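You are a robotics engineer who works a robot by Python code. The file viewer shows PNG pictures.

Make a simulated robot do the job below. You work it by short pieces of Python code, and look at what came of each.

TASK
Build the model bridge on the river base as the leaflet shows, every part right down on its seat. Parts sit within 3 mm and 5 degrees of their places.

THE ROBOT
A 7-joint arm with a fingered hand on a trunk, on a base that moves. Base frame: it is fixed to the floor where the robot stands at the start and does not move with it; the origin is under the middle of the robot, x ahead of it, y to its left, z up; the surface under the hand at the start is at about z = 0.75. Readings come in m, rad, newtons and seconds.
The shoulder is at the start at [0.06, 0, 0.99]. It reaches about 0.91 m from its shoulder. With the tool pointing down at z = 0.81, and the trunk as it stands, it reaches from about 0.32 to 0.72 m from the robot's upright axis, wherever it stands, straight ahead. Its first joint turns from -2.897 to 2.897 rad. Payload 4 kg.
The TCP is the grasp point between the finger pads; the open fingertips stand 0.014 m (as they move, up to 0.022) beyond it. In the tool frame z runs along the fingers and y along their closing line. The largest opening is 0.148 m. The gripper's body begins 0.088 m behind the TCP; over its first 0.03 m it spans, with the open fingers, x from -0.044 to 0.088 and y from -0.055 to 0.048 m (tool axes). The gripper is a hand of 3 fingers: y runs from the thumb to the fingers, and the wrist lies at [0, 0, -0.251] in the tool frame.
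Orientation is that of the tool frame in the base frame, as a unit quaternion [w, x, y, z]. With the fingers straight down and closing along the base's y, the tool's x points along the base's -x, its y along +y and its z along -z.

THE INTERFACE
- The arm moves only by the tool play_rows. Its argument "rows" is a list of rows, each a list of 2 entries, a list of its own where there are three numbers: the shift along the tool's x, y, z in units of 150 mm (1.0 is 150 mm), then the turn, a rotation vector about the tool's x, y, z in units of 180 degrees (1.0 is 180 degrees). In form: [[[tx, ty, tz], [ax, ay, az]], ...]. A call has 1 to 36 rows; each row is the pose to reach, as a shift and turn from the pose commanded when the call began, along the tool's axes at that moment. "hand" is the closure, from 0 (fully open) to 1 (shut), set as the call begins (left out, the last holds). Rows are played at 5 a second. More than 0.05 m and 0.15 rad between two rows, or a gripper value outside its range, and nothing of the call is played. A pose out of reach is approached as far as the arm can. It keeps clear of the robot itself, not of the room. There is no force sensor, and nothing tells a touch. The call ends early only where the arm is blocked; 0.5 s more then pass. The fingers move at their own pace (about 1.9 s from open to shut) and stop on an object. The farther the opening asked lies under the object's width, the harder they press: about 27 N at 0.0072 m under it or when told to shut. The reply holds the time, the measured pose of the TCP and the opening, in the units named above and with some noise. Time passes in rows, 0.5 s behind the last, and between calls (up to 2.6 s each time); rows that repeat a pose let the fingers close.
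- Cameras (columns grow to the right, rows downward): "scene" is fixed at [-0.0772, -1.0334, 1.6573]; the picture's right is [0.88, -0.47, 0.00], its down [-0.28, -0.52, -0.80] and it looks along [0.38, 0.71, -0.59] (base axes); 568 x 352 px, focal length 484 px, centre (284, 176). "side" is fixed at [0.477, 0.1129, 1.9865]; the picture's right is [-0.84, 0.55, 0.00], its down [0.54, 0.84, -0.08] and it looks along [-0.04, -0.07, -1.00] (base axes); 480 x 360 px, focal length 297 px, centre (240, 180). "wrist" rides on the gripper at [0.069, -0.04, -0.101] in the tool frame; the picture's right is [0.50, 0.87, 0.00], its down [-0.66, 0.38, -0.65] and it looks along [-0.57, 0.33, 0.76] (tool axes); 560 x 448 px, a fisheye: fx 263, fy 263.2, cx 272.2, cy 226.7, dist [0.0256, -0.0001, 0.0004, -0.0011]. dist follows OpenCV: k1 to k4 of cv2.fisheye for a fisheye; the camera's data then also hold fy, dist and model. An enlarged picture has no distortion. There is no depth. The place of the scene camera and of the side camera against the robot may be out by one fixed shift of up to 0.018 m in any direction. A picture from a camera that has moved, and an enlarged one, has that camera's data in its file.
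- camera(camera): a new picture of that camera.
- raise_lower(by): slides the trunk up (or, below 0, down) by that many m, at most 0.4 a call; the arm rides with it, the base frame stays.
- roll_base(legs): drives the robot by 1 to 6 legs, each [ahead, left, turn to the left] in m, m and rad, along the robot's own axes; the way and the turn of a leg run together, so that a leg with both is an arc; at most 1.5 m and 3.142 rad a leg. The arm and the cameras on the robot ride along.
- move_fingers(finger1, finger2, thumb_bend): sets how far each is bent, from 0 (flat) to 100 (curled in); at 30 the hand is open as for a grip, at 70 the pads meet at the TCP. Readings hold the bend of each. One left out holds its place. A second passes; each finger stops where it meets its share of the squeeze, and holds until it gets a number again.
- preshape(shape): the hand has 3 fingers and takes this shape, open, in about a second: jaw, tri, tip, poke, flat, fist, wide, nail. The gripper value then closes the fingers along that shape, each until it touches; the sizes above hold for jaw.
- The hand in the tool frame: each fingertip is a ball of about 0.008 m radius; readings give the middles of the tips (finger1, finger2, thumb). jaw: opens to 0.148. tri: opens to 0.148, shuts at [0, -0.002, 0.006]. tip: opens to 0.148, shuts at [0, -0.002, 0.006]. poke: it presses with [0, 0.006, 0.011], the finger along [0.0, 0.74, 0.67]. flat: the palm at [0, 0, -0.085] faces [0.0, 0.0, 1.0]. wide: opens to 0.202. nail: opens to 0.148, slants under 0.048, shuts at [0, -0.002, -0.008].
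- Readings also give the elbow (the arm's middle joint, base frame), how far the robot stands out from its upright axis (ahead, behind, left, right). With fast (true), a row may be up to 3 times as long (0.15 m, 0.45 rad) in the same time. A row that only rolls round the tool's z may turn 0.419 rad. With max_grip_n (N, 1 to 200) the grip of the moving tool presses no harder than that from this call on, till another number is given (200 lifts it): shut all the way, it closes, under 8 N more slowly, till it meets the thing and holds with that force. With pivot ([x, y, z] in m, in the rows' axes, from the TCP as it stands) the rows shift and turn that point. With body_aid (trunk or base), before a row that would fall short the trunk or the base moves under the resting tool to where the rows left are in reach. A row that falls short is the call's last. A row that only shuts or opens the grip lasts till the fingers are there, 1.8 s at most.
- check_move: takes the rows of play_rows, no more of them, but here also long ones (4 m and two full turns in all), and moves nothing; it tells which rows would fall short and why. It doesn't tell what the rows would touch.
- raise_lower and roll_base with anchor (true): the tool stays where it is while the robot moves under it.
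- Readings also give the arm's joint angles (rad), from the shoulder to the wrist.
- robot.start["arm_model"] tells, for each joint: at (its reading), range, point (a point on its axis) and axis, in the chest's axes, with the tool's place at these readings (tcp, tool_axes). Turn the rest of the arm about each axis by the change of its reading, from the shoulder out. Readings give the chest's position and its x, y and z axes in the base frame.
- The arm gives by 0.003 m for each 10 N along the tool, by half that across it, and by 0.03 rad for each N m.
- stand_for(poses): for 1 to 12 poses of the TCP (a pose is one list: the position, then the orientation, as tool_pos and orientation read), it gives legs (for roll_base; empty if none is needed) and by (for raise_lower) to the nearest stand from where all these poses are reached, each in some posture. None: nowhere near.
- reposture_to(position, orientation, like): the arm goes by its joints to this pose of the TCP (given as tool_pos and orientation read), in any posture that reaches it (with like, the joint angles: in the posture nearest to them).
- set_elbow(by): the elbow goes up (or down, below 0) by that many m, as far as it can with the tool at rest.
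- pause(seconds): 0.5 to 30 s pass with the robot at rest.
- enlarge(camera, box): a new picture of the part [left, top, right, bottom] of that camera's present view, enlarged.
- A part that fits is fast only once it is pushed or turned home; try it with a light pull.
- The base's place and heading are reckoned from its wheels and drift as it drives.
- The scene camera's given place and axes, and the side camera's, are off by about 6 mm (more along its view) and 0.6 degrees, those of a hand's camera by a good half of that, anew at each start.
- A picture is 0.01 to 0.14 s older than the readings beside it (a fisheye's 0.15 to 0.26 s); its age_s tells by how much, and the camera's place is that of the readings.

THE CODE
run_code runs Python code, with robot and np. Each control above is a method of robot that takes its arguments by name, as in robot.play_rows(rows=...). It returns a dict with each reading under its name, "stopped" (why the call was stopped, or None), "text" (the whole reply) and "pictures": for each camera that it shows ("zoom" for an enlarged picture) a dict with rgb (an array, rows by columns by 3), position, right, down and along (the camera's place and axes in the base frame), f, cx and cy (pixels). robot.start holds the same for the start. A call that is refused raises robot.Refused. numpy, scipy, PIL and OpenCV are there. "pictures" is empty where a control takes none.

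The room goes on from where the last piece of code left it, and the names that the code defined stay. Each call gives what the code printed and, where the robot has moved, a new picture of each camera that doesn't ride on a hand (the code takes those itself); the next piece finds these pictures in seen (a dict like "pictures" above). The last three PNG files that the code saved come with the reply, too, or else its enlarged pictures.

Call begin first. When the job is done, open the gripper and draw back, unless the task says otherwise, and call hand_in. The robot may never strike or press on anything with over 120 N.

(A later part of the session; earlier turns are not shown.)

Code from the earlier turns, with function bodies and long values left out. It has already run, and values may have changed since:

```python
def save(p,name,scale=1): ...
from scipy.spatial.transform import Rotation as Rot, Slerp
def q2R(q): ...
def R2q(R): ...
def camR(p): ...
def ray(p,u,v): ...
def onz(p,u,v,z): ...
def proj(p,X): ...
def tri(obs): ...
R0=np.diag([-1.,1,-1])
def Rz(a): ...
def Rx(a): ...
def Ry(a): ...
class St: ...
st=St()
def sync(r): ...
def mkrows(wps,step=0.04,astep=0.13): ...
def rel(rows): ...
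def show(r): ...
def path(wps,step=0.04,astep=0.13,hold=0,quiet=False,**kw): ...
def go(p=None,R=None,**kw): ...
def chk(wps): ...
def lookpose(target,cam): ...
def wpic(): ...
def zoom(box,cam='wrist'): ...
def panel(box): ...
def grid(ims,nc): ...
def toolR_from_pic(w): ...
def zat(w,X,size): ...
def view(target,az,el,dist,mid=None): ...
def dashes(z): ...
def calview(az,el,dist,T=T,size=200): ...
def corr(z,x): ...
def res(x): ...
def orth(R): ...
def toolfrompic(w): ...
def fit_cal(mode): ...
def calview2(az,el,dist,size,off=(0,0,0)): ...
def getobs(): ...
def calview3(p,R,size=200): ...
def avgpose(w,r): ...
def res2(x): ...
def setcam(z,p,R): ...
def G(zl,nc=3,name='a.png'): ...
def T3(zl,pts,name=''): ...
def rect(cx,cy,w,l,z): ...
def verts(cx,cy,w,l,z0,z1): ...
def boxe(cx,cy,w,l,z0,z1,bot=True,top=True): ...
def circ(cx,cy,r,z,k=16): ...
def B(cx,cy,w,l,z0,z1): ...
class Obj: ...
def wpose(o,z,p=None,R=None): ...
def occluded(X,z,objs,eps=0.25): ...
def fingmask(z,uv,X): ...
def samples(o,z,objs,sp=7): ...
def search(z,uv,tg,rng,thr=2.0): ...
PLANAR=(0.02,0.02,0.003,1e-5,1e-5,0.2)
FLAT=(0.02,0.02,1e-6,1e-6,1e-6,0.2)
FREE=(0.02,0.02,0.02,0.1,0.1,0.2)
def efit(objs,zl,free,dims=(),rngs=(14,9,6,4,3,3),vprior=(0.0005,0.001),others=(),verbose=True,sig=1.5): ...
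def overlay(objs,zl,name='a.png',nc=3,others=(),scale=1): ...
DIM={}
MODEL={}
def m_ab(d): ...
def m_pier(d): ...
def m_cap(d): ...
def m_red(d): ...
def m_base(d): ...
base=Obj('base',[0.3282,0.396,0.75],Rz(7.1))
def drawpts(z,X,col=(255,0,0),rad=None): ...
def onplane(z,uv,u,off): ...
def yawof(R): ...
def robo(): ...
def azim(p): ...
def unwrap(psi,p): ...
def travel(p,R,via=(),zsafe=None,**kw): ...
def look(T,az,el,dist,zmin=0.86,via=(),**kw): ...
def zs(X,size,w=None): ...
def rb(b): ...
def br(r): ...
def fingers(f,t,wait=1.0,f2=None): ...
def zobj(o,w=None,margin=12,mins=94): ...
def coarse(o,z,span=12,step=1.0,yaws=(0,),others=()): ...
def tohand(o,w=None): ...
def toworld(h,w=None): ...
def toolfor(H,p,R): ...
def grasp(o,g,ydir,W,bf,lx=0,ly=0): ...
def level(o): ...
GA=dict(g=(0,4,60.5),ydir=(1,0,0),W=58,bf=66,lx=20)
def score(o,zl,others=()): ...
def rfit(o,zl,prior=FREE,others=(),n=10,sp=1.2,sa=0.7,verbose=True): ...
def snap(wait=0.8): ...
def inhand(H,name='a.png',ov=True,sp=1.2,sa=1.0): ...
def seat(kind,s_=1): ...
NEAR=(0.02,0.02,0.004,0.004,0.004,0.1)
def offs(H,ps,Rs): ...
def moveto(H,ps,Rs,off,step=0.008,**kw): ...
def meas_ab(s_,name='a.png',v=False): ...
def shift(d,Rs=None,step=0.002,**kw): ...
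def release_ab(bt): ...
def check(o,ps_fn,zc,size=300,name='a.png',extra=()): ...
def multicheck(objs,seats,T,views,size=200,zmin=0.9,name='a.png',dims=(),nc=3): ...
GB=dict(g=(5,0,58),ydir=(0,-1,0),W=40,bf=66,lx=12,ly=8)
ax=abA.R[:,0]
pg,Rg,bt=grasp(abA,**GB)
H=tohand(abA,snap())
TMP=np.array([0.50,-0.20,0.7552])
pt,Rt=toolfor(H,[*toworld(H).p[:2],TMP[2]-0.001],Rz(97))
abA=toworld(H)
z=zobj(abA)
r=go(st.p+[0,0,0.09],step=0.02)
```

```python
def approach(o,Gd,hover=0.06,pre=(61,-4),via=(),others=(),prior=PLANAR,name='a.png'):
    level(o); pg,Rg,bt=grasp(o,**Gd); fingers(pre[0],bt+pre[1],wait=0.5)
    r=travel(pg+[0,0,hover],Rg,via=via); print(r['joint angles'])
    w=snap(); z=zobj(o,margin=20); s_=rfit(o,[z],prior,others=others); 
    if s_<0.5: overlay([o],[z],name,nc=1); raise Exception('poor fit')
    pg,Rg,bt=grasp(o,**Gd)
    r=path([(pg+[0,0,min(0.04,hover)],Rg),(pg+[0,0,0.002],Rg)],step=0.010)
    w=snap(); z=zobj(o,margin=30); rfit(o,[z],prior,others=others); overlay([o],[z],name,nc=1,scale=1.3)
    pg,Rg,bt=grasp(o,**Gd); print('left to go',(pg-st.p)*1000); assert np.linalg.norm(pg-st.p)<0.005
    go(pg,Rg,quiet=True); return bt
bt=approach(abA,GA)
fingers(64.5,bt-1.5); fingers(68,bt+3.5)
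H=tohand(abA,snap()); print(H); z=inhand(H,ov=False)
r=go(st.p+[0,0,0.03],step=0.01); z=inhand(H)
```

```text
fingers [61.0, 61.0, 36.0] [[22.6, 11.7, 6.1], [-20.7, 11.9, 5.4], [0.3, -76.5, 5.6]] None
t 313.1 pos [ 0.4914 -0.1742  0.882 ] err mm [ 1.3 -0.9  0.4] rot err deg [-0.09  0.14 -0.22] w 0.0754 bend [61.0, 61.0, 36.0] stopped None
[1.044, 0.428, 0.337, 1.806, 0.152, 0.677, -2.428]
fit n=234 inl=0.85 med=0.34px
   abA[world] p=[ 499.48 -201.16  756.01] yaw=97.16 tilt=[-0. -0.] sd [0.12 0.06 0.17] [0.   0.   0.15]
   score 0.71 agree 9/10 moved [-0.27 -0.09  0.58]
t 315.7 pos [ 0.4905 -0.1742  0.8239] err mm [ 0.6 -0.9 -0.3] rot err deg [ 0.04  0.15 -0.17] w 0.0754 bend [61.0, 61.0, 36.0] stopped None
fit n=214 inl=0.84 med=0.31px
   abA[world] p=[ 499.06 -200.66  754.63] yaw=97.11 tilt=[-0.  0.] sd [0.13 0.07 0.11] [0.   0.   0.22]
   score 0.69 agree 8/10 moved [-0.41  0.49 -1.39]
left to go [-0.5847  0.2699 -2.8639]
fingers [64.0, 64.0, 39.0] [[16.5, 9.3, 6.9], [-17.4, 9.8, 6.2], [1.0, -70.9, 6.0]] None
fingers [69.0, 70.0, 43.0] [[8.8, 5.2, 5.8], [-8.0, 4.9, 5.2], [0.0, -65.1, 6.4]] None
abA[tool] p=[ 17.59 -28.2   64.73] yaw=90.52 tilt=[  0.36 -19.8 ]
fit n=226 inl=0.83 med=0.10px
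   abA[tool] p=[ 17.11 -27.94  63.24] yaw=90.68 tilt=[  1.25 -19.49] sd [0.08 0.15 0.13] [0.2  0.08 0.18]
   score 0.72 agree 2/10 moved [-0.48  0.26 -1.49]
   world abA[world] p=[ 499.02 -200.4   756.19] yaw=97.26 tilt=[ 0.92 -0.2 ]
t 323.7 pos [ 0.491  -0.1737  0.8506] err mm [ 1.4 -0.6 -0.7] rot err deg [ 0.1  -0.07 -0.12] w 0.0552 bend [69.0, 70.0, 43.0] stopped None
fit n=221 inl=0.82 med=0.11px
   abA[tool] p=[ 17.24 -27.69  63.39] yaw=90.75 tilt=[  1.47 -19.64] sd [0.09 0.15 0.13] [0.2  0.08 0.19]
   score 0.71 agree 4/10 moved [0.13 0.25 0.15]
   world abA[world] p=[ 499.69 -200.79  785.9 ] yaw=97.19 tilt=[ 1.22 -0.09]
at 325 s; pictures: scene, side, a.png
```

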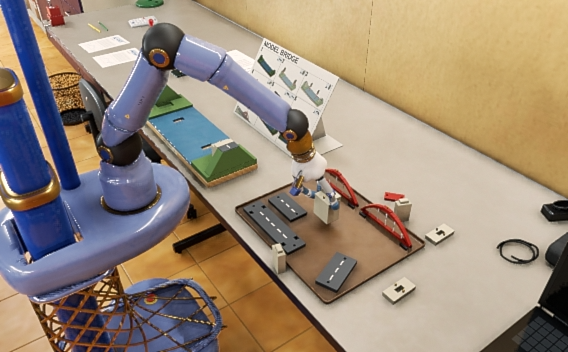

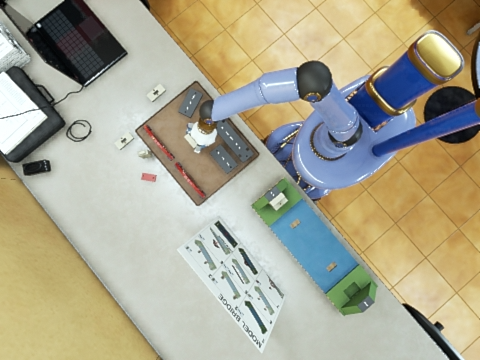

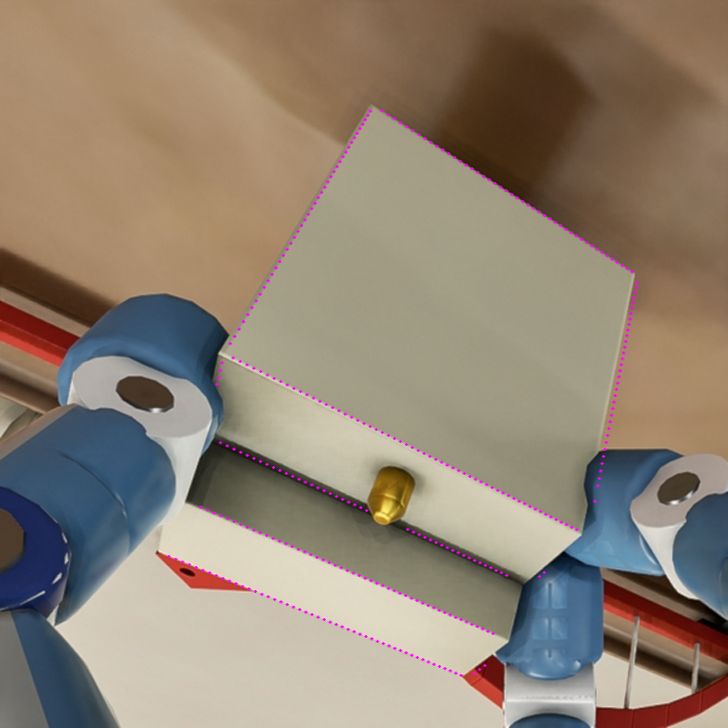

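```python
ps,Rs=seat('ab',1)
pt,Rt=toolfor(H,ps+Rs@[0,0.015,0]+[0,0,0.11],Rs); print(pt)
go([st.p[0],st.p[1],pt[2]+0.01],step=0.03,quiet=True)
r=travel(pt,Rt,via=[(0.40,0.05,pt[2]+0.01),(0.36,0.3,pt[2]+0.01)],step=0.03); print(r['joint angles'])
ps,Rs=meas_ab(1)
moveto(H,ps,Rs,(0,6,20),step=0.015); ps,Rs=meas_ab(1)
```

```text
[0.2736 0.5966 0.9564]
t 332.2 pos [0.2755 0.5946 0.9602] err mm [ 1.9 -2.   3.8] rot err deg [-0.23  0.02 -0.21] w 0.0549 bend [70.0, 70.0, 43.0] stopped None
[-0.276, 0.592, 0.981, 1.545, -0.433, 0.937, -1.85]
0.76 abA[tool] p=[ 18.34 -28.99  63.3 ] yaw=90.67 tilt=[  1.2  -21.27] 0.83 base[world] p=[326.47 397.45 750.37] yaw=7.16 tilt=[ 0.14 -0.12]
  >> offset from seat mm [ -4.18  18.28 113.11] deg [ 1.86  0.15 -0.25]
0.75 abA[tool] p=[ 18.54 -28.99  63.27] yaw=90.65 tilt=[  1.25 -21.47] 0.89 base[world] p=[326.43 397.86 751.54] yaw=7.04 tilt=[-0.15 -0.11]
  >> offset from seat mm [ 0.37  3.13 18.96] deg [-0.04  0.07  0.47]
at 336 s; pictures: scene, side, a.png
```

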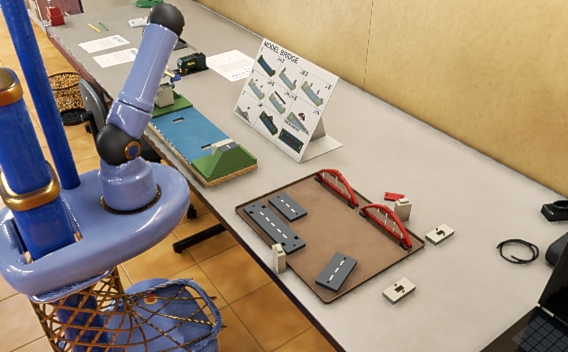

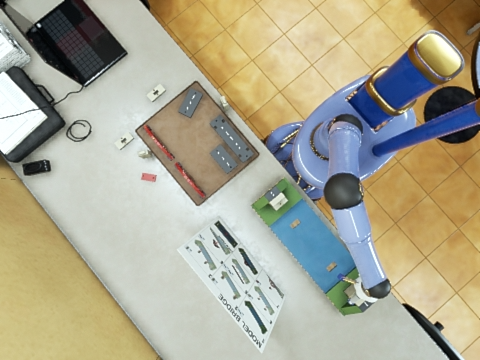

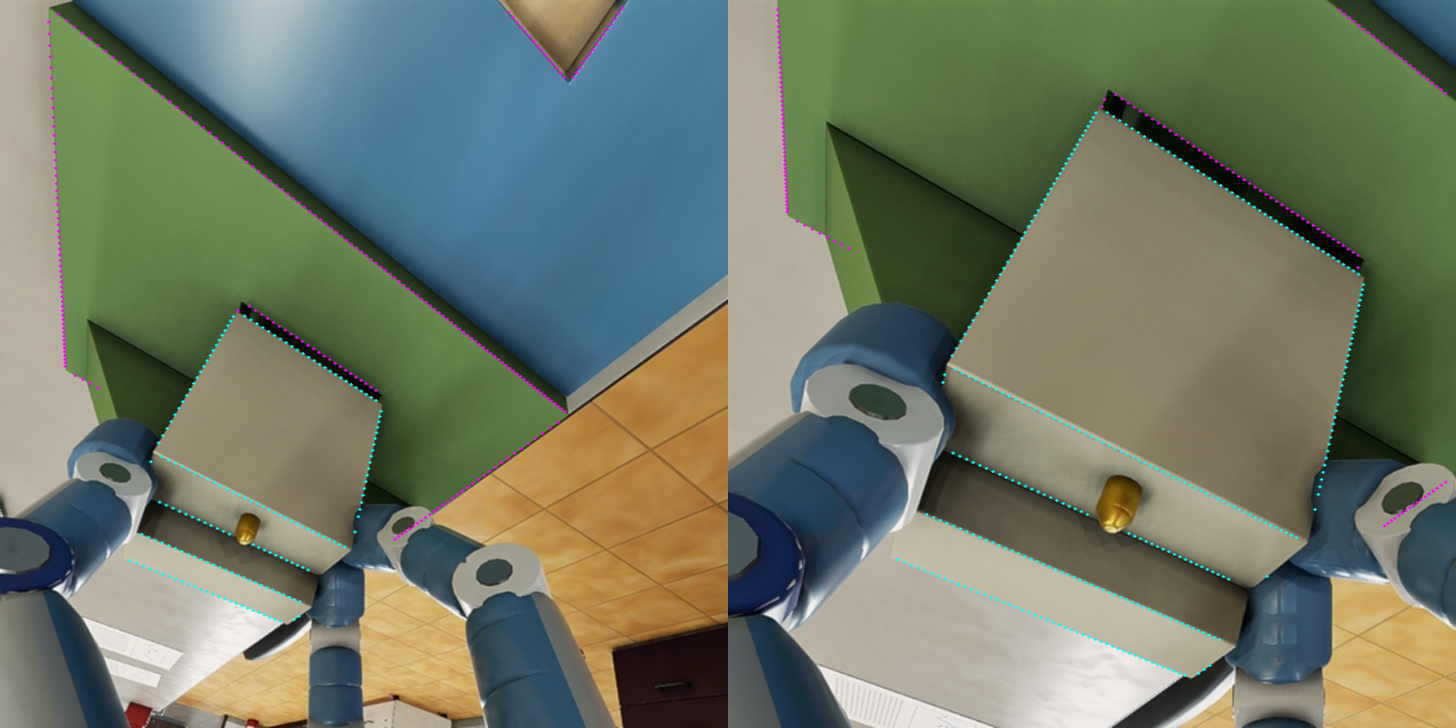

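```python
def curoff(ps,Rs):
    o=toworld(H); return (o.p-ps)@Rs*1000,np.degrees(Rot.from_matrix(Rs.T@o.R).as_rotvec())
def nudge(ps,Rs,target,gain=0.85,rot=True,step=0.003):
    d,a=curoff(ps,Rs); o=toworld(H); e=np.array(target,float)-d; e[:2]*=gain
    a=np.where(np.abs(a)>0.25,a*0.7,0) if rot else np.zeros(3)
    pt,Rt=toolfor(H,o.p+Rs@e/1000,Rs@Rot.from_rotvec(-np.radians(a)).as_matrix()@Rs.T@o.R)
    return go(pt,Rt,step=step,astep=0.03,quiet=True)
def servo(meas,ps,Rs,dz,tol=0.4,atol=0.45,n=7,xy=(0,0)):
    for i in range(n):
        d,a=curoff(ps,Rs)
        if np.abs(d[:2]-xy).max()<tol and np.abs(a).max()<atol and abs(d[2]-dz)<1.0: return ps,Rs,True
        nudge(ps,Rs,(*xy,dz),gain=1.0 if np.abs(d[:2]-xy).max()>2 else 0.8); ps,Rs=meas()
    return ps,Rs,False
m=lambda:meas_ab(1)
ps,Rs,ok=servo(m,ps,Rs,15,tol=0.8); ps,Rs,ok=servo(m,ps,Rs,12.5); print(ok)
if ok:
    shift((0,0,-6.5),Rs); ps,Rs=m(); d,a=curoff(ps,Rs)
    if d[2]<7.5: shift((0,0,-d[2]-0.5),Rs); ps,Rs=m()
```

```text
0.75 abA[tool] p=[ 18.56 -28.99  63.28] yaw=90.66 tilt=[  1.25 -21.48] 0.86 base[world] p=[326.14 397.36 750.13] yaw=7.07 tilt=[-0.13 -0.04]
  >> offset from seat mm [-0.76  0.44 15.59] deg [ 0.02  0.05 -0.05]
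0.78 abA[tool] p=[ 18.54 -29.    63.18] yaw=90.65 tilt=[  1.22 -21.41] 0.9 base[world] p=[326.42 397.46 750.44] yaw=7.09 tilt=[-0.05  0.  ]
  >> offset from seat mm [ 0.34  0.11 12.62] deg [ 0.04  0.1  -0.07]
True
0.79 abA[tool] p=[ 18.05 -29.16  63.33] yaw=90.78 tilt=[  1.1 -20.6] 0.85 base[world] p=[326.57 397.35 749.9 ] yaw=7.11 tilt=[ 0.06 -0.03]
  >> offset from seat mm [ 0.26 -0.47  6.04] deg [-0.78  0.18 -0.26]
0.79 abA[tool] p=[ 18.   -29.12  63.13] yaw=90.85 tilt=[  1.23 -20.63] 0.78 base[world] p=[326.17 397.64 750.45] yaw=7.06 tilt=[-0.04  0.03]
  >> offset from seat mm [ 0.23 -0.08  0.11] deg [-0.76  0.15 -0.3 ]
at 343 s; pictures: scene, side, a.png
```

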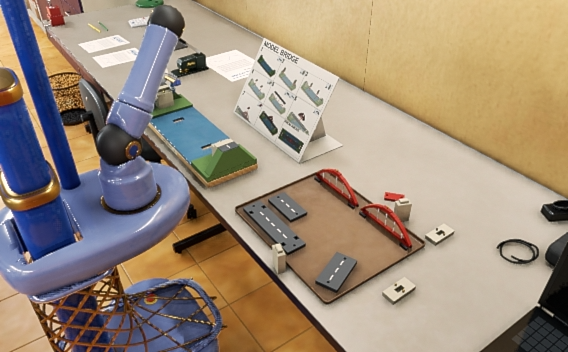

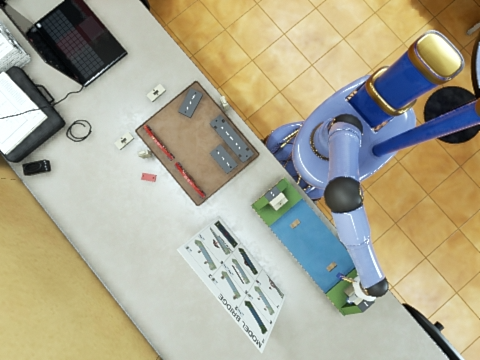

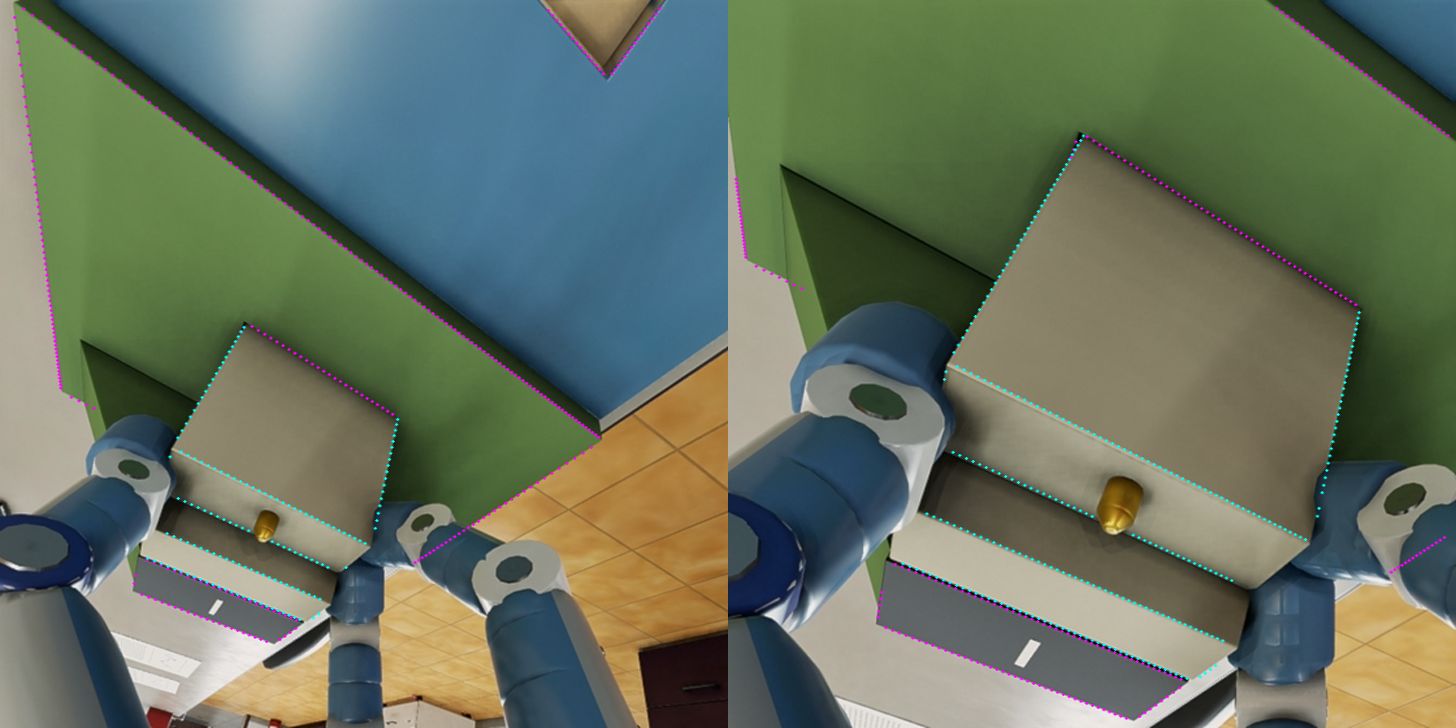

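```python
release_ab(bt)
fingers(40,38,wait=0)
abA=Obj('ab',*seat('ab',1),name='abFar')
zl=multicheck([abA],[lambda:seat('ab',1)],base.at((0,220,80)),[(110,55,0.25),(60,55,0.25),(15,55,0.25)],size=180)
```

```text
fingers [66.0, 66.0, 40.0] [[13.5, 8.7, 5.9], [-12.6, 8.2, 5.4], [0.2, -68.1, 5.9]] None
fingers [66.0, 66.0, 34.0] [[13.5, 8.7, 5.9], [-12.6, 8.2, 5.4], [-0.2, -80.6, 6.2]] None
fingers [41.0, 41.0, 41.0] [[54.0, 31.6, 6.1], [-54.2, 31.1, 5.6], [-0.2, -66.8, 5.4]] None
look 110 55 0.25 [0.315 0.573 0.951] None [-0.356, 0.682, 0.859, 1.333, -0.394, 1.192, -1.667]
look 60 55 0.25 [0.276 0.576 0.951] None [-0.583, 0.506, 0.621, 1.492, -0.368, 1.054, -0.691]
look 15 55 0.25 [0.255 0.604 0.951] None [-0.887, 0.593, 0.4, 1.293, -0.412, 1.234, 0.159]
base[world] p=[326.32 397.92 750.17] yaw=7.07 tilt=[0. 0.]
abFar offset mm [0.29 0.27 0.07] deg [-0.07  0.02  0.28] score 0.81
at 358 s; pictures: scene, side, a.png
```

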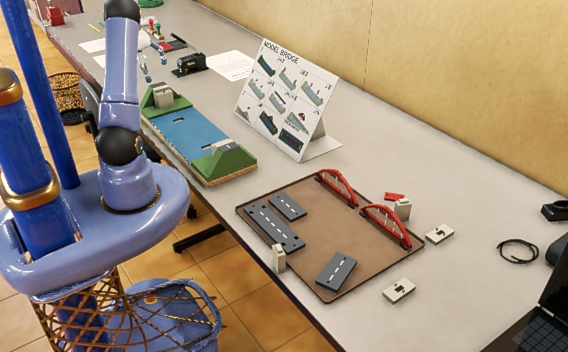

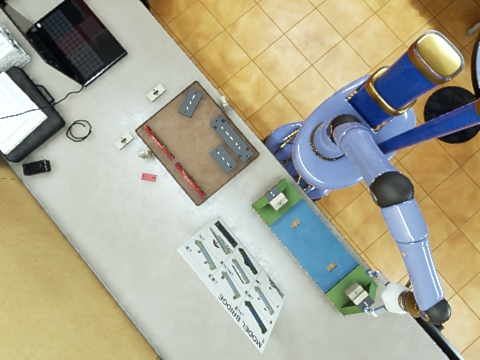

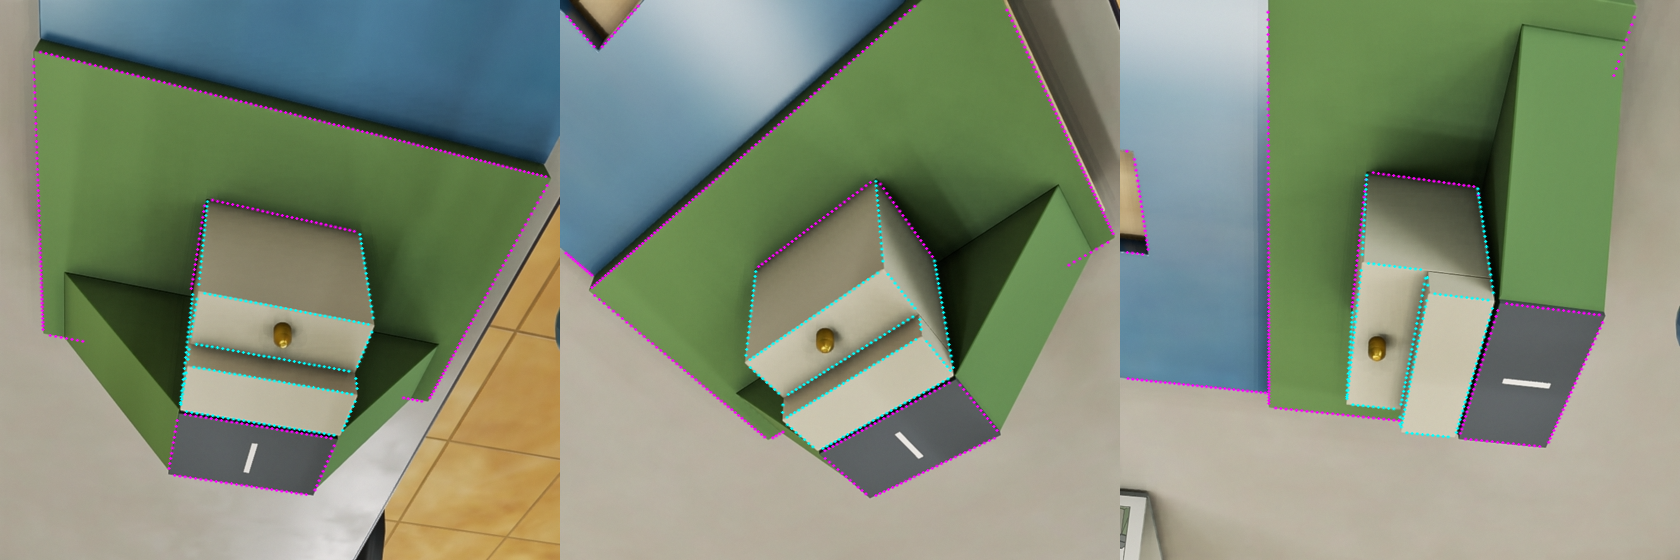

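```python
fingers(30,30,wait=0)
r=travel([0.40,-0.15,1.0],Rz(-60)@R0,via=[(0.33,0.45,1.0),(0.42,0.1,1.0)])
ZP=[]
for az,el,dd in [(-60,55,0.26),(-130,55,0.26)]:
    w=look((0.305,-0.29,0.79),az,el,dd); ZP.append(zs([0.305,-0.29,0.785],110))
G(ZP,2)
```

```text
fingers [31.0, 30.0, 31.0] [[68.5, 40.1, 5.2], [-69.8, 41.0, 6.1], [-0.6, -80.8, 5.5]] None
t 364.0 pos [ 0.4051 -0.1516  1.    ] err mm [ 5.1 -1.6  0. ] rot err deg [ 0.45 -0.13 -0.  ] w 0.1276 bend [30.0, 30.0, 30.0] stopped None
look -60 55 0.26 [ 0.279 -0.245  0.919] None [0.536, 0.108, -0.576, 2.084, 0.059, 0.77, -1.016]
look -130 55 0.26 [ 0.338 -0.251  0.919] None [0.318, 0.401, -0.709, 1.782, 0.082, 1.019, 0.326]
at 370 s; pictures: scene, side, a.png
```

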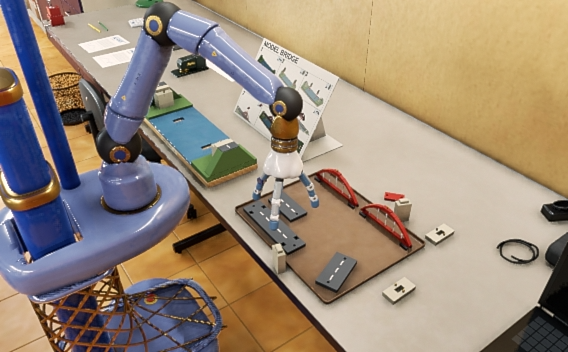

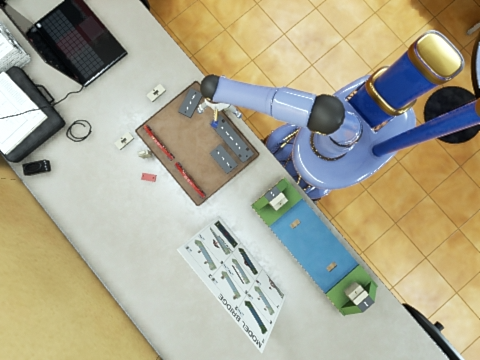

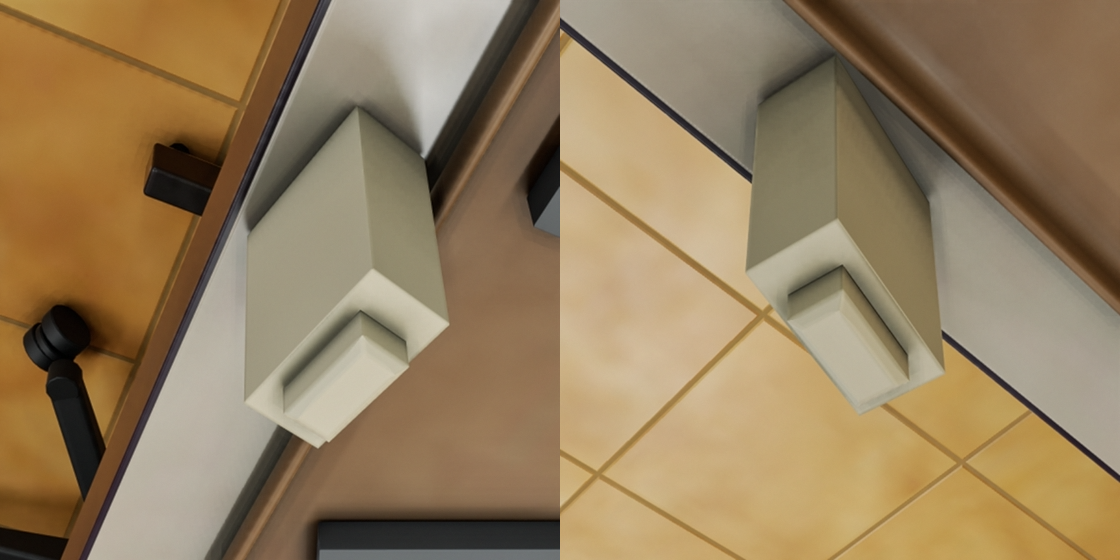

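```python
a=T3(ZP,[(373,268),(187,271)]);b=T3(ZP,[(448,323),(277,219)]);c=onz(ZP[0],245,399,a[2])
yaw=np.degrees(np.arctan2(*(a-c)[1::-1])); cen=(b+c)/2; cen[2]=0.75
DIM['pier'].update(zc=1.5,h=62.3,th=8.)
def m_pier(d):
    return boxe(0,0,d['w'],d['l'],d['zc'],d['h'])+boxe(0,0,d['tw'],d['tl'],d['h'],d['h']+d['th'],top=True),[B(0,0,d['w'],d['l'],0,d['h']),B(0,0,d['tw'],d['tl'],d['h']-1,d['h']+d['th']),B(0,0,d['tw']-3,d['tl']-3,d['h']-1,d['h']+d['th']+2)]
MODEL['pier']=m_pier
pierA=Obj('pier',cen,Rz(yaw),name='pierA'); print(pierA)
efit([pierA],ZP,[FLAT],dims=[('pier',k) for k in ('w','l','zc','h','th','tw','tl')],rngs=(9,6,4,3,3)); overlay([pierA],ZP,nc=2)
print('table foot',onz(ZP[0],150,170,0.04),'caster',onz(ZP[0],55,335,0.03),onz(ZP[0],10,545,0.08))
save(st.w,'b.png',1.5)
```

```text
[ 0.3076 -0.2595  0.811 ] [0.37 0.37]
 [ 0.3271 -0.2622  0.8111] [0.27 0.27]
pierA[world] p=[ 314.46 -280.11  750.  ] yaw=81.45 tilt=[-0.  0.]
fit n=470 inl=0.92 med=0.29px
   pierA[world] p=[ 314.71 -280.47  750.  ] yaw=82.15 tilt=[-0.  0.] sd [0.38 0.57 0.  ] [0.   0.   0.11]
   {'pier.w': (np.float64(40.07), np.float64(0.18)), 'pier.l': (np.float64(20.22), np.float64(0.1)), 'pier.zc': (np.float64(0.64), np.float64(1.02)), 'pier.h': (np.float64(61.55), np.float64(0.79)), 'pier.th': (np.float64(8.05), np.float64(0.12)), 'pier.tw': (np.float64(24.01), np.float64(0.18)), 'pier.tl': (np.float64(12.17), np.float64(0.1))}
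   view shifts mm [[0.0, -0.2, 0.2], [-0.0, 0.2, -0.2]]
table foot [ 0.4092 -0.6783  0.04  ] caster [ 0.4039 -0.886   0.03  ] [ 0.4571 -1.1386  0.08  ]
at 370 s; pictures: a.png, b.png
```

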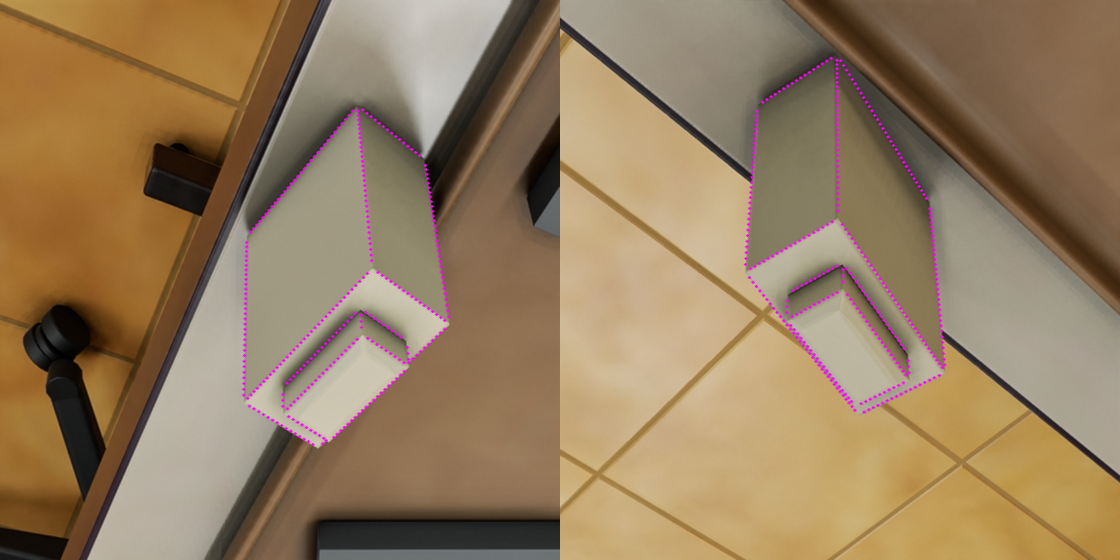

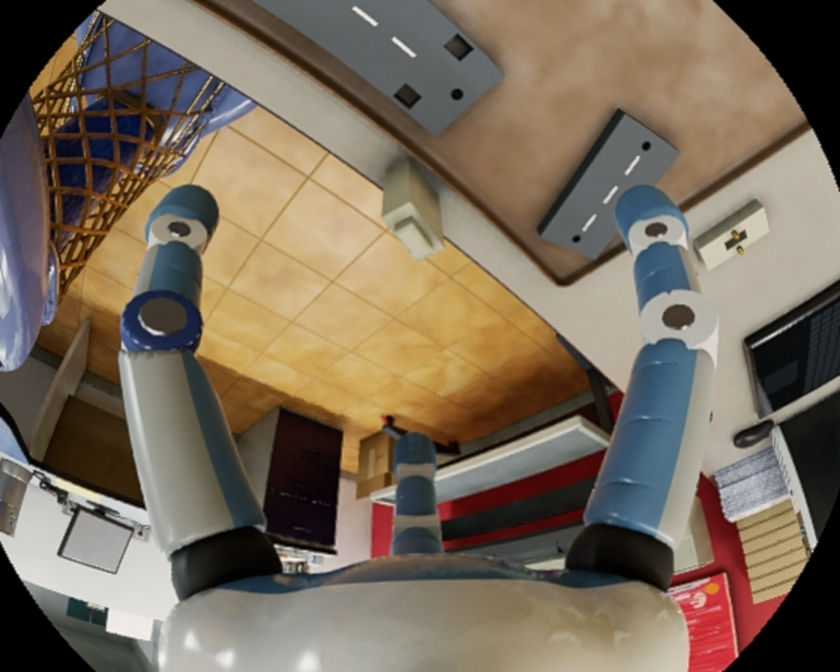

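```python
DIM['pier'].update(w=40.1,l=20.1,tw=24.,tl=12.1)
PLACED={}
m_base0=m_base
def m_base(d):
    E,O=m_base0(d); E=list(E);O=list(O)
    for k,(e,o) in PCACHE.items(): E+=e; O+=o
    return E,O
PCACHE={}
def addplaced(o,name):
    p=(o.p-base.p)@base.R*1000; R=base.R.T@o.R; PLACED[name]=(o.kind,p,R); recache()
def recache():
    PCACHE.clear()
    for name,(kind,p,R) in PLACED.items():
        E,O=MODEL[kind](DIM[kind]); E=(np.array(E,float)@R.T+p).tolist(); Rr=np.round(R); OO=[]
        for lo,hi in O:
            c=(np.array(lo)+hi)/2; h=np.abs(Rr@((np.array(hi)-lo)/2)); c=R@c+p; OO.append((tuple(c-h),tuple(c+h)))
        PCACHE[name]=(E,OO)
MODEL['base']=m_base
PLACED['abNear']=('ab',np.array([-0.11,-225.06,31.3]),Rz(0.05)); PLACED['abFar']=('ab',np.array([-0.29,224.73,31.4]),Rz(180.28)); recache()
def seat(kind,s_=1,flip=0):
    d=DIM['base']
    if kind=='ab': return base.at((0,s_*225,d['zr']-DIM['ab']['hw'])), base.R@Rz(0 if s_<0 else 180)
    if kind=='pier': return base.at((0,s_*110,83.6-DIM['pier']['h'])), base.R@Rz(flip)
GP=dict(g=(0,0,51),ydir=(0,-1,0),W=20,bf=66)
bt=approach(pierA,GP,pre=(62,-3))
```

```text
fingers [62.0, 62.0, 56.0] [[20.2, 10.9, 7.0], [-20.1, 12.0, 7.0], [-0.2, -34.3, 6.7]] None
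t 374.2 pos [ 0.3239 -0.2817  0.8665] err mm [-0.5  0.1 -0.5] rot err deg [-0.01 -0.16  0.31] w 0.0341 bend [62.0, 62.0, 56.0] stopped None
[0.763, 0.464, -0.379, 1.763, 0.206, 0.953, -0.965]
fit n=264 inl=0.86 med=0.28px
   pierA[world] p=[ 314.1  -280.56  749.16] yaw=82.30 tilt=[-0.  0.] sd [0.05 0.12 0.3 ] [0.   0.   0.12]
   score 0.73 agree 6/10 moved [-0.6  -0.1  -0.84]
t 376.5 pos [ 0.3242 -0.2818  0.8079] err mm [ 0.4  0.1 -0.3] rot err deg [ 0.   -0.   -0.01] w 0.0341 bend [62.0, 62.0, 56.0] stopped None
fit n=230 inl=0.78 med=0.24px
   pierA[world] p=[ 314.78 -280.24  750.26] yaw=82.19 tilt=[-0.  0.] sd [0.06 0.12 0.18] [0.   0.   0.16]
   score 0.68 agree 6/10 moved [0.68 0.32 1.1 ]
left to go [ 0.3096  0.5799 -1.0775]
at 378 s; pictures: scene, side, a.png
```

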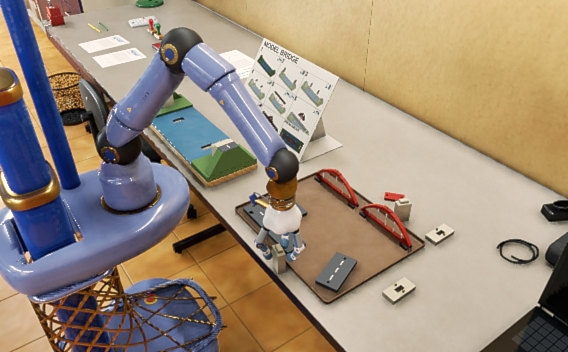

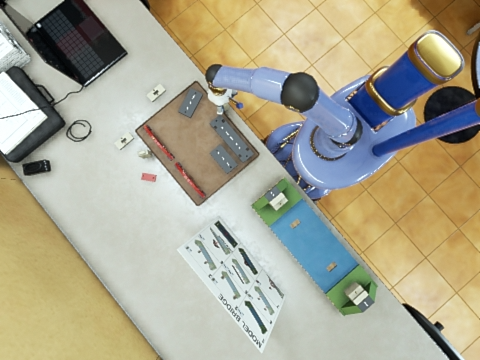

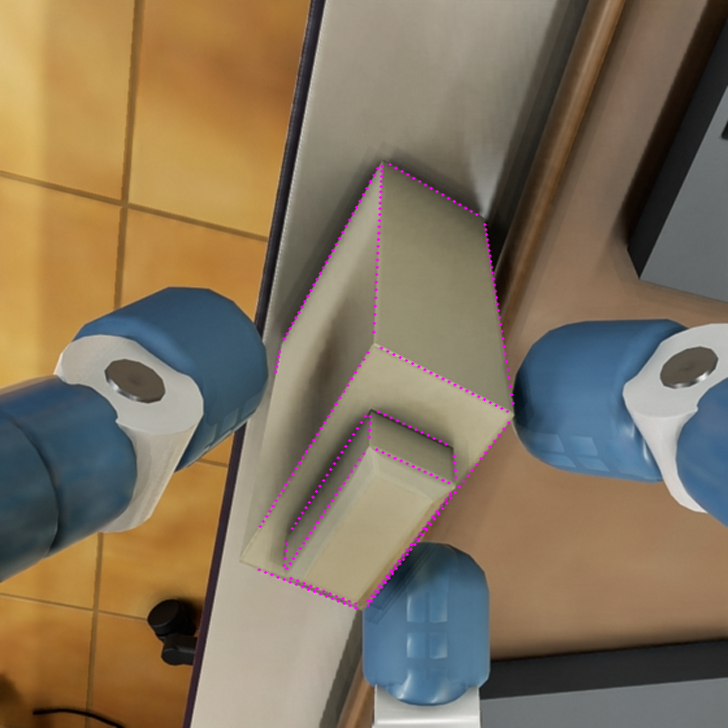

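```python
def closelift(o,bt,f1=64.5,f2=68,dt=3,lift=0.03):
    global H
    fingers(f1,bt-1.2,wait=0.5); fingers(f2,bt+dt)
    H=tohand(o,snap()); print(H); z=inhand(H,ov=False)
    r=go(st.p+[0,0,lift],step=0.008); return inhand(H)
z=closelift(pierA,bt)
```

```text
fingers [64.0, 64.0, 58.0] [[17.1, 9.8, 6.4], [-16.6, 9.8, 5.9], [0.5, -29.9, 5.9]] None
fingers [68.0, 68.0, 63.0] [[8.4, 5.9, 7.3], [-10.5, 7.0, 5.4], [-0.1, -24.0, 7.3]] None
pierA[tool] p=[-0.48 -9.6  57.52] yaw=-0.25 tilt=[-0.02  0.02]
fit n=182 inl=0.75 med=0.20px
   pierA[tool] p=[-0.26 -8.98 56.94] yaw=0.26 tilt=[-0.03  0.2 ] sd [0.11 0.07 0.24] [0.07 0.08 0.15]
   score 0.68 agree 5/10 moved [ 0.22  0.62 -0.58]
   world pierA[world] p=[ 315.42 -280.11  750.84] yaw=81.68 tilt=[-0.18  0.04]
t 384.1 pos [ 0.325  -0.2831  0.8375] err mm [ 0.7 -2.  -0.3] rot err deg [-0.19 -0.13  0.03] w 0.017 bend [68.0, 68.0, 63.0] stopped None
fit n=173 inl=0.81 med=0.14px
   pierA[tool] p=[-0.68 -8.3  58.44] yaw=0.22 tilt=[ 0.37 -0.01] sd [0.11 0.09 0.36] [0.08 0.11 0.18]
   score 0.72 agree 5/10 moved [-0.41  0.68  1.49]
   world pierA[world] p=[ 316.46 -282.35  778.62] yaw=81.73 tilt=[-0.12 -0.46]
at 385 s; pictures: scene, side, a.png
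```

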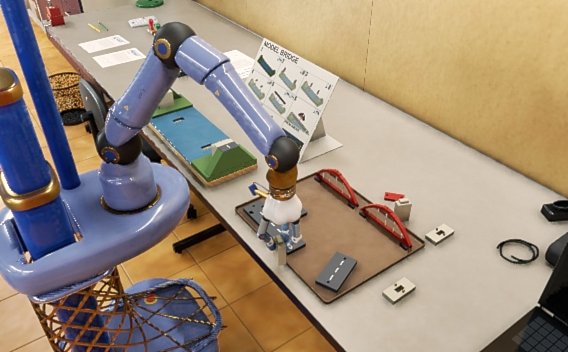

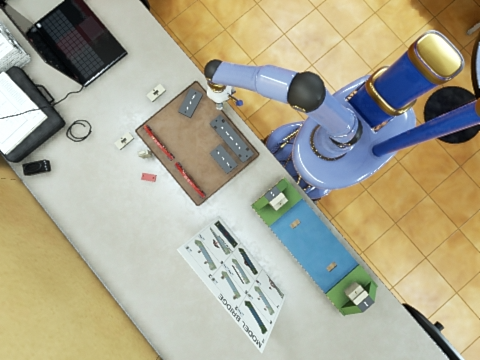

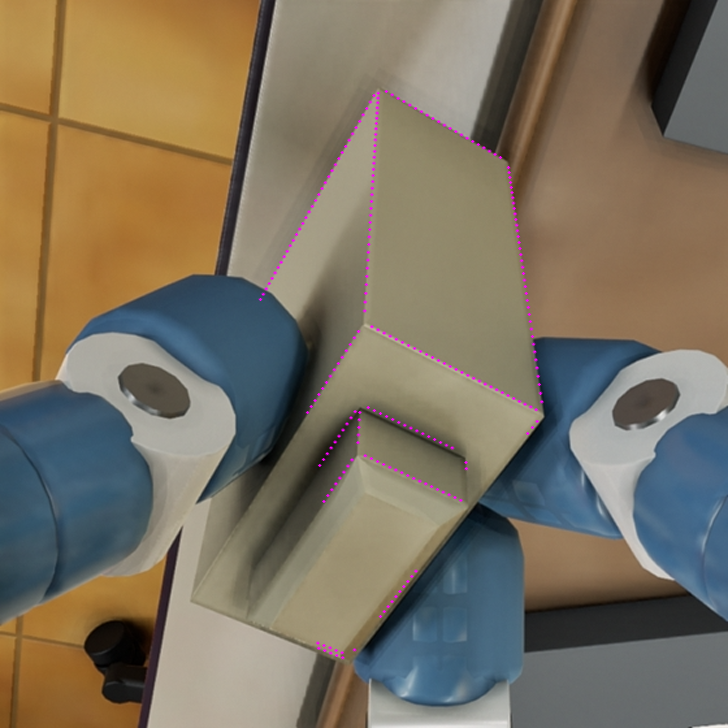

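```python
def fingmask(z,uv,X):
    if z.get('tips') is None: return np.zeros(len(uv),bool)
    c=np.array(z['position']); occ=np.zeros(len(X),bool); d=X-c; L=np.linalg.norm(d,axis=1); d=d/L[:,None]
    for i,t in enumerate(z['tips']):
        u=np.array([[0.866,0.5,0],[-0.866,0.5,0],[0,-1,0]][i]); r=np.array(t)@u*1000
        if i==2: dj=(r+10.5-(r-26.4)*0.3,-14.5); mj=(min(56+(r-26.4)*0.45,76),-42)
        else: dj=(r+17-max(r-30,0)*0.27,-8.5-max(r-30,0)*0.13); mj=(min(41+(r-11.7)*0.7,76),-37)
        P=[((r,6),9.0),(((r+dj[0])/2,(6+dj[1])/2),10.5),(dj,11.5),(((2*dj[0]+mj[0])/3,(2*dj[1]+mj[1])/3),11.),(((dj[0]+2*mj[0])/3,(dj[1]+2*mj[1])/3),11.),(mj,13.)]
        P+=[((mj[0]+(33-mj[0])*k,mj[1]+(-88-mj[1])*k),12.) for k in(0.2,0.4,0.6,0.8)]
        for (rr,zz),rad in P:
            q=z['tp']+z['tR']@((u*rr+[0,0,zz])/1000); s_=(q-c)@d.T
            dist=np.linalg.norm(c+d*s_[:,None]-q,axis=1); occ|=(dist<rad/1000)&(s_<L+0.003)
    return occ
rfit(H,[z],FREE); overlay([H],[z],'b.png',nc=1,scale=1.3)
def measure(seatf,zc,size=300,name='a.png',extra=(),v=False,sp=1.2):
    w=snap(); z=zobj(H); zl=[zs(c,size) for c in ([zc] if np.ndim(zc)==1 else zc)]+[zs(c,s_) for c,s_ in extra]
    s1=rfit(H,[z]+zl,FREE,others=[base],verbose=v,n=6); level(base); s2_=rfit(base,zl+[z],NEAR,others=[H],sp=sp,sa=0.2,verbose=v,n=6)
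    print(round(s1,2),H,round(s2_,2),base); ps,Rs=seatf(); offs(H,ps,Rs); overlay([base,H],zl+[z],name,nc=2,scale=1.3 if len(zl)<2 else 1.2); st.zl=zl+[z]; return ps,Rs
sf=lambda:seat('pier',1,180); ps,Rs=sf()
pt,Rt=toolfor(H,ps+[0,0,0.06],Rs); print(pt,yawof(Rt))
go([st.p[0]+0.02,st.p[1],0.97],step=0.03,quiet=True)
r=travel(pt,Rt,via=[(0.42,-0.05,0.97),(0.37,0.3,0.97),(pt[0],pt[1],0.96)],step=0.03); print(r['joint angles'])
m=lambda:measure(sf,base.at((0,130,40)))
ps,Rs=m()
```

```text
fit n=297 inl=0.88 med=0.24px
   pierA[tool] p=[-0.33 -8.48 57.32] yaw=0.21 tilt=[ 0.41 -0.07] sd [0.09 0.06 0.13] [0.05 0.08 0.11]
   score 0.72 agree 7/10 moved [ 0.35 -0.17 -1.11]
[0.3113 0.5159 0.8895] 7.278236346623728
t 393.3 pos [0.307  0.5161 0.8903] err mm [-4.3  0.2  0.8] rot err deg [ 0.31 -0.23  0.29] w 0.0167 bend [69.0, 68.0, 63.0] stopped None
[-0.557, 0.569, 0.499, 1.546, -0.3, 1.103, -0.447]
0.74 pierA[tool] p=[-0.7  -7.47 57.11] yaw=0.51 tilt=[1.63 0.05] 0.81 base[world] p=[327.39 396.94 750.67] yaw=6.98 tilt=[-0.12  0.03]
  >> offset from seat mm [ 3.99 -3.62 59.79] deg [-1.5   0.34  0.12]
at 394 s; pictures: scene, side, b.png, a.png
```

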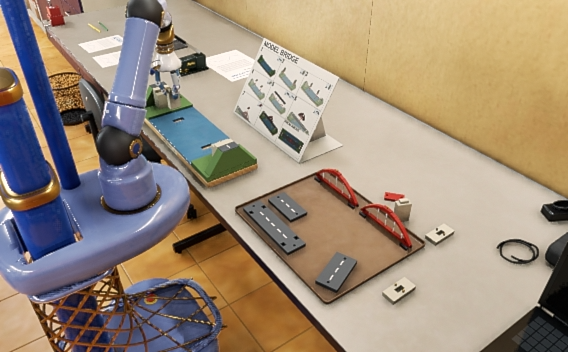

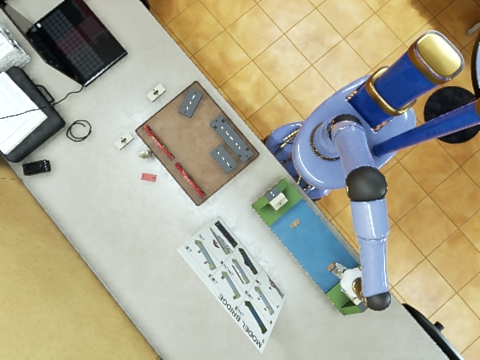

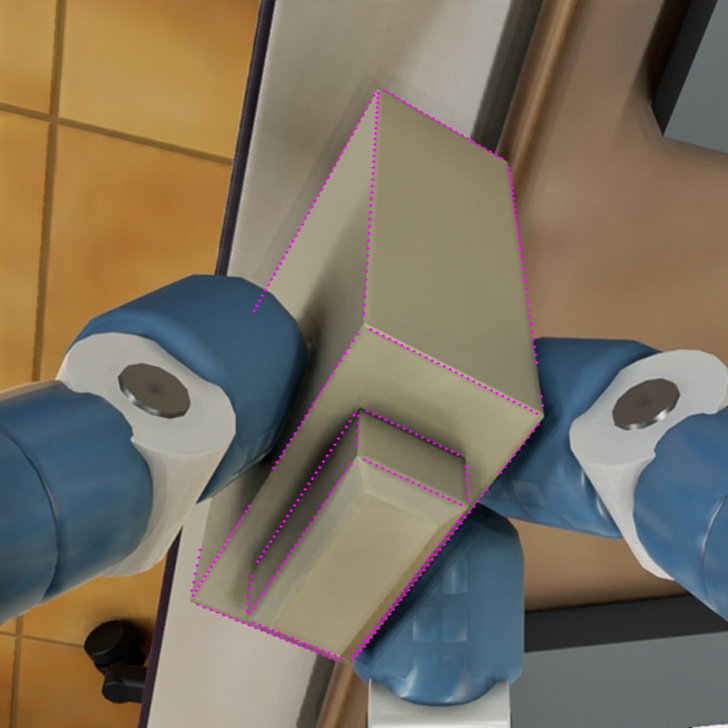

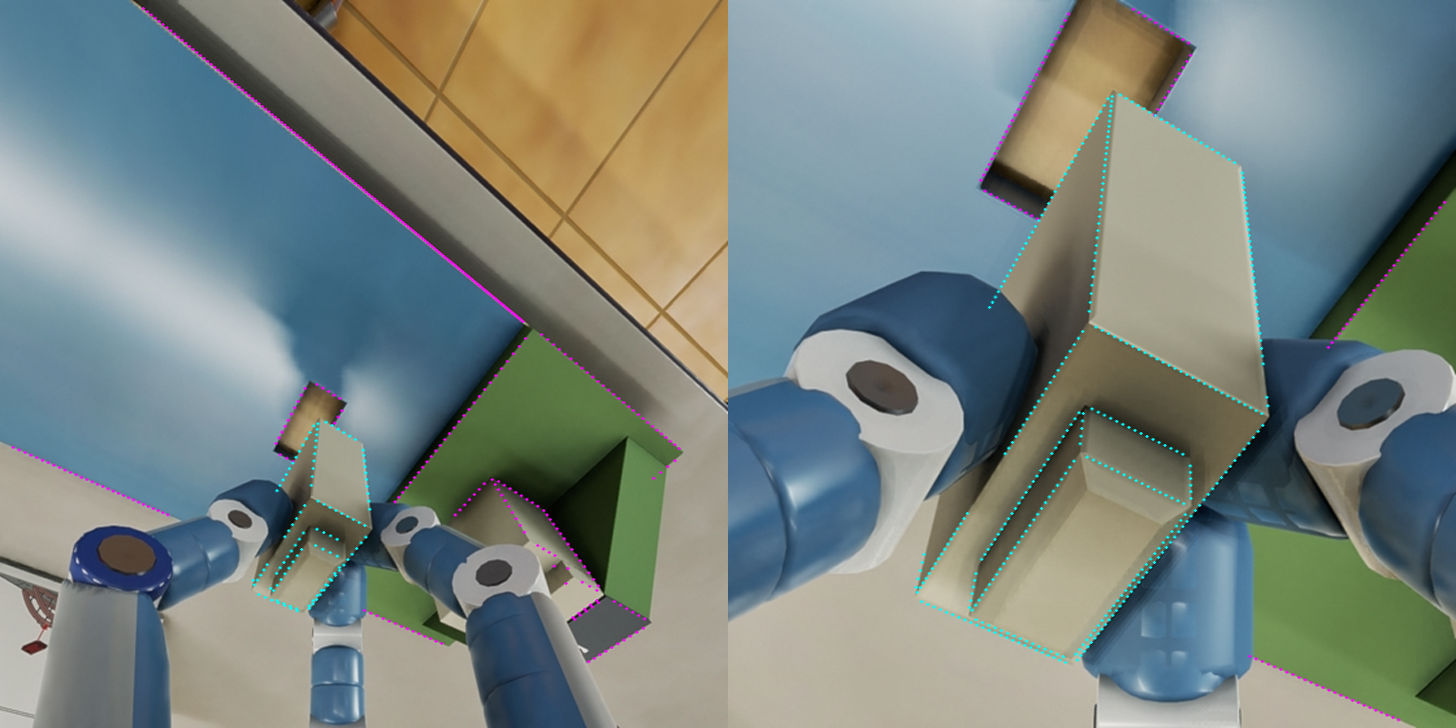

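```python
def insert(m,ps,Rs,h1,h2,mid,tol=0.4,atol=0.5,end=-0.5):
    ps,Rs,ok=servo(m,ps,Rs,h1,tol=0.9,atol=0.7); ps,Rs,ok=servo(m,ps,Rs,h2,tol=tol,atol=atol); print('aligned',ok)
    if not ok: return ps,Rs
    d,a=curoff(ps,Rs); shift((-d[0]*0.5,-d[1]*0.5,mid-d[2]),Rs); ps,Rs=m(); d,a=curoff(ps,Rs)
    if d[2]<mid+1.5 and np.abs(a).max()<2.5: shift((0,0,-d[2]+end),Rs); ps,Rs=m()
    else: print('NOT GOING IN')
    return ps,Rs
ps,Rs=insert(m,ps,Rs,18,12.5,5.5)
```

```text
0.75 pierA[tool] p=[-0.67 -7.43 57.15] yaw=0.49 tilt=[ 1.67 -0.  ] 0.89 base[world] p=[326.63 397.03 750.88] yaw=7.10 tilt=[-0.15  0.16]
  >> offset from seat mm [ 1.52 -0.33 18.57] deg [-0.31  0.18  0.02]
0.76 pierA[tool] p=[-0.67 -7.43 57.15] yaw=0.50 tilt=[1.67 0.  ] 0.89 base[world] p=[325.97 397.3  750.71] yaw=7.16 tilt=[-0.1   0.13]
  >> offset from seat mm [ 0.36  0.1  17.77] deg [-0.26  0.16 -0.  ]
0.76 pierA[tool] p=[-0.66 -7.43 57.15] yaw=0.50 tilt=[ 1.67 -0.  ] 0.88 base[world] p=[326.72 396.97 749.7 ] yaw=7.10 tilt=[-0.05  0.13]
  >> offset from seat mm [-0.7   0.27 12.18] deg [-0.22  0.12  0.01]
0.76 pierA[tool] p=[-0.66 -7.43 57.15] yaw=0.50 tilt=[ 1.68 -0.01] 0.88 base[world] p=[327.78 397.1  749.54] yaw=7.17 tilt=[-0.05  0.16]
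  >> offset from seat mm [ 0.61  0.16 12.75] deg [-0.19  0.11 -0.01]
0.76 pierA[tool] p=[-0.66 -7.42 57.15] yaw=0.50 tilt=[ 1.68 -0.01] 0.89 base[world] p=[326.67 397.83 749.92] yaw=7.11 tilt=[-0.03  0.16]
  >> offset from seat mm [-0.14 -0.26 12.  ] deg [-0.24  0.13  0.01]
aligned True
0.77 pierA[tool] p=[-0.97 -7.24 57.29] yaw=0.54 tilt=[1.8  0.17] 0.9 base[world] p=[326.85 397.35 749.64] yaw=7.15 tilt=[0.01 0.06]
  >> offset from seat mm [-0.88  0.15  5.  ] deg [-0.3   0.27 -0.03]
0.76 pierA[tool] p=[-0.91 -7.16 57.18] yaw=0.54 tilt=[1.91 0.09] 0.88 base[world] p=[326.5  397.15 749.97] yaw=7.08 tilt=[0.05 0.07]
  >> offset from seat mm [-0.46  0.13 -0.09] deg [-0.36  0.13 -0.  ]
at 407 s; pictures: scene, side, a.png
```

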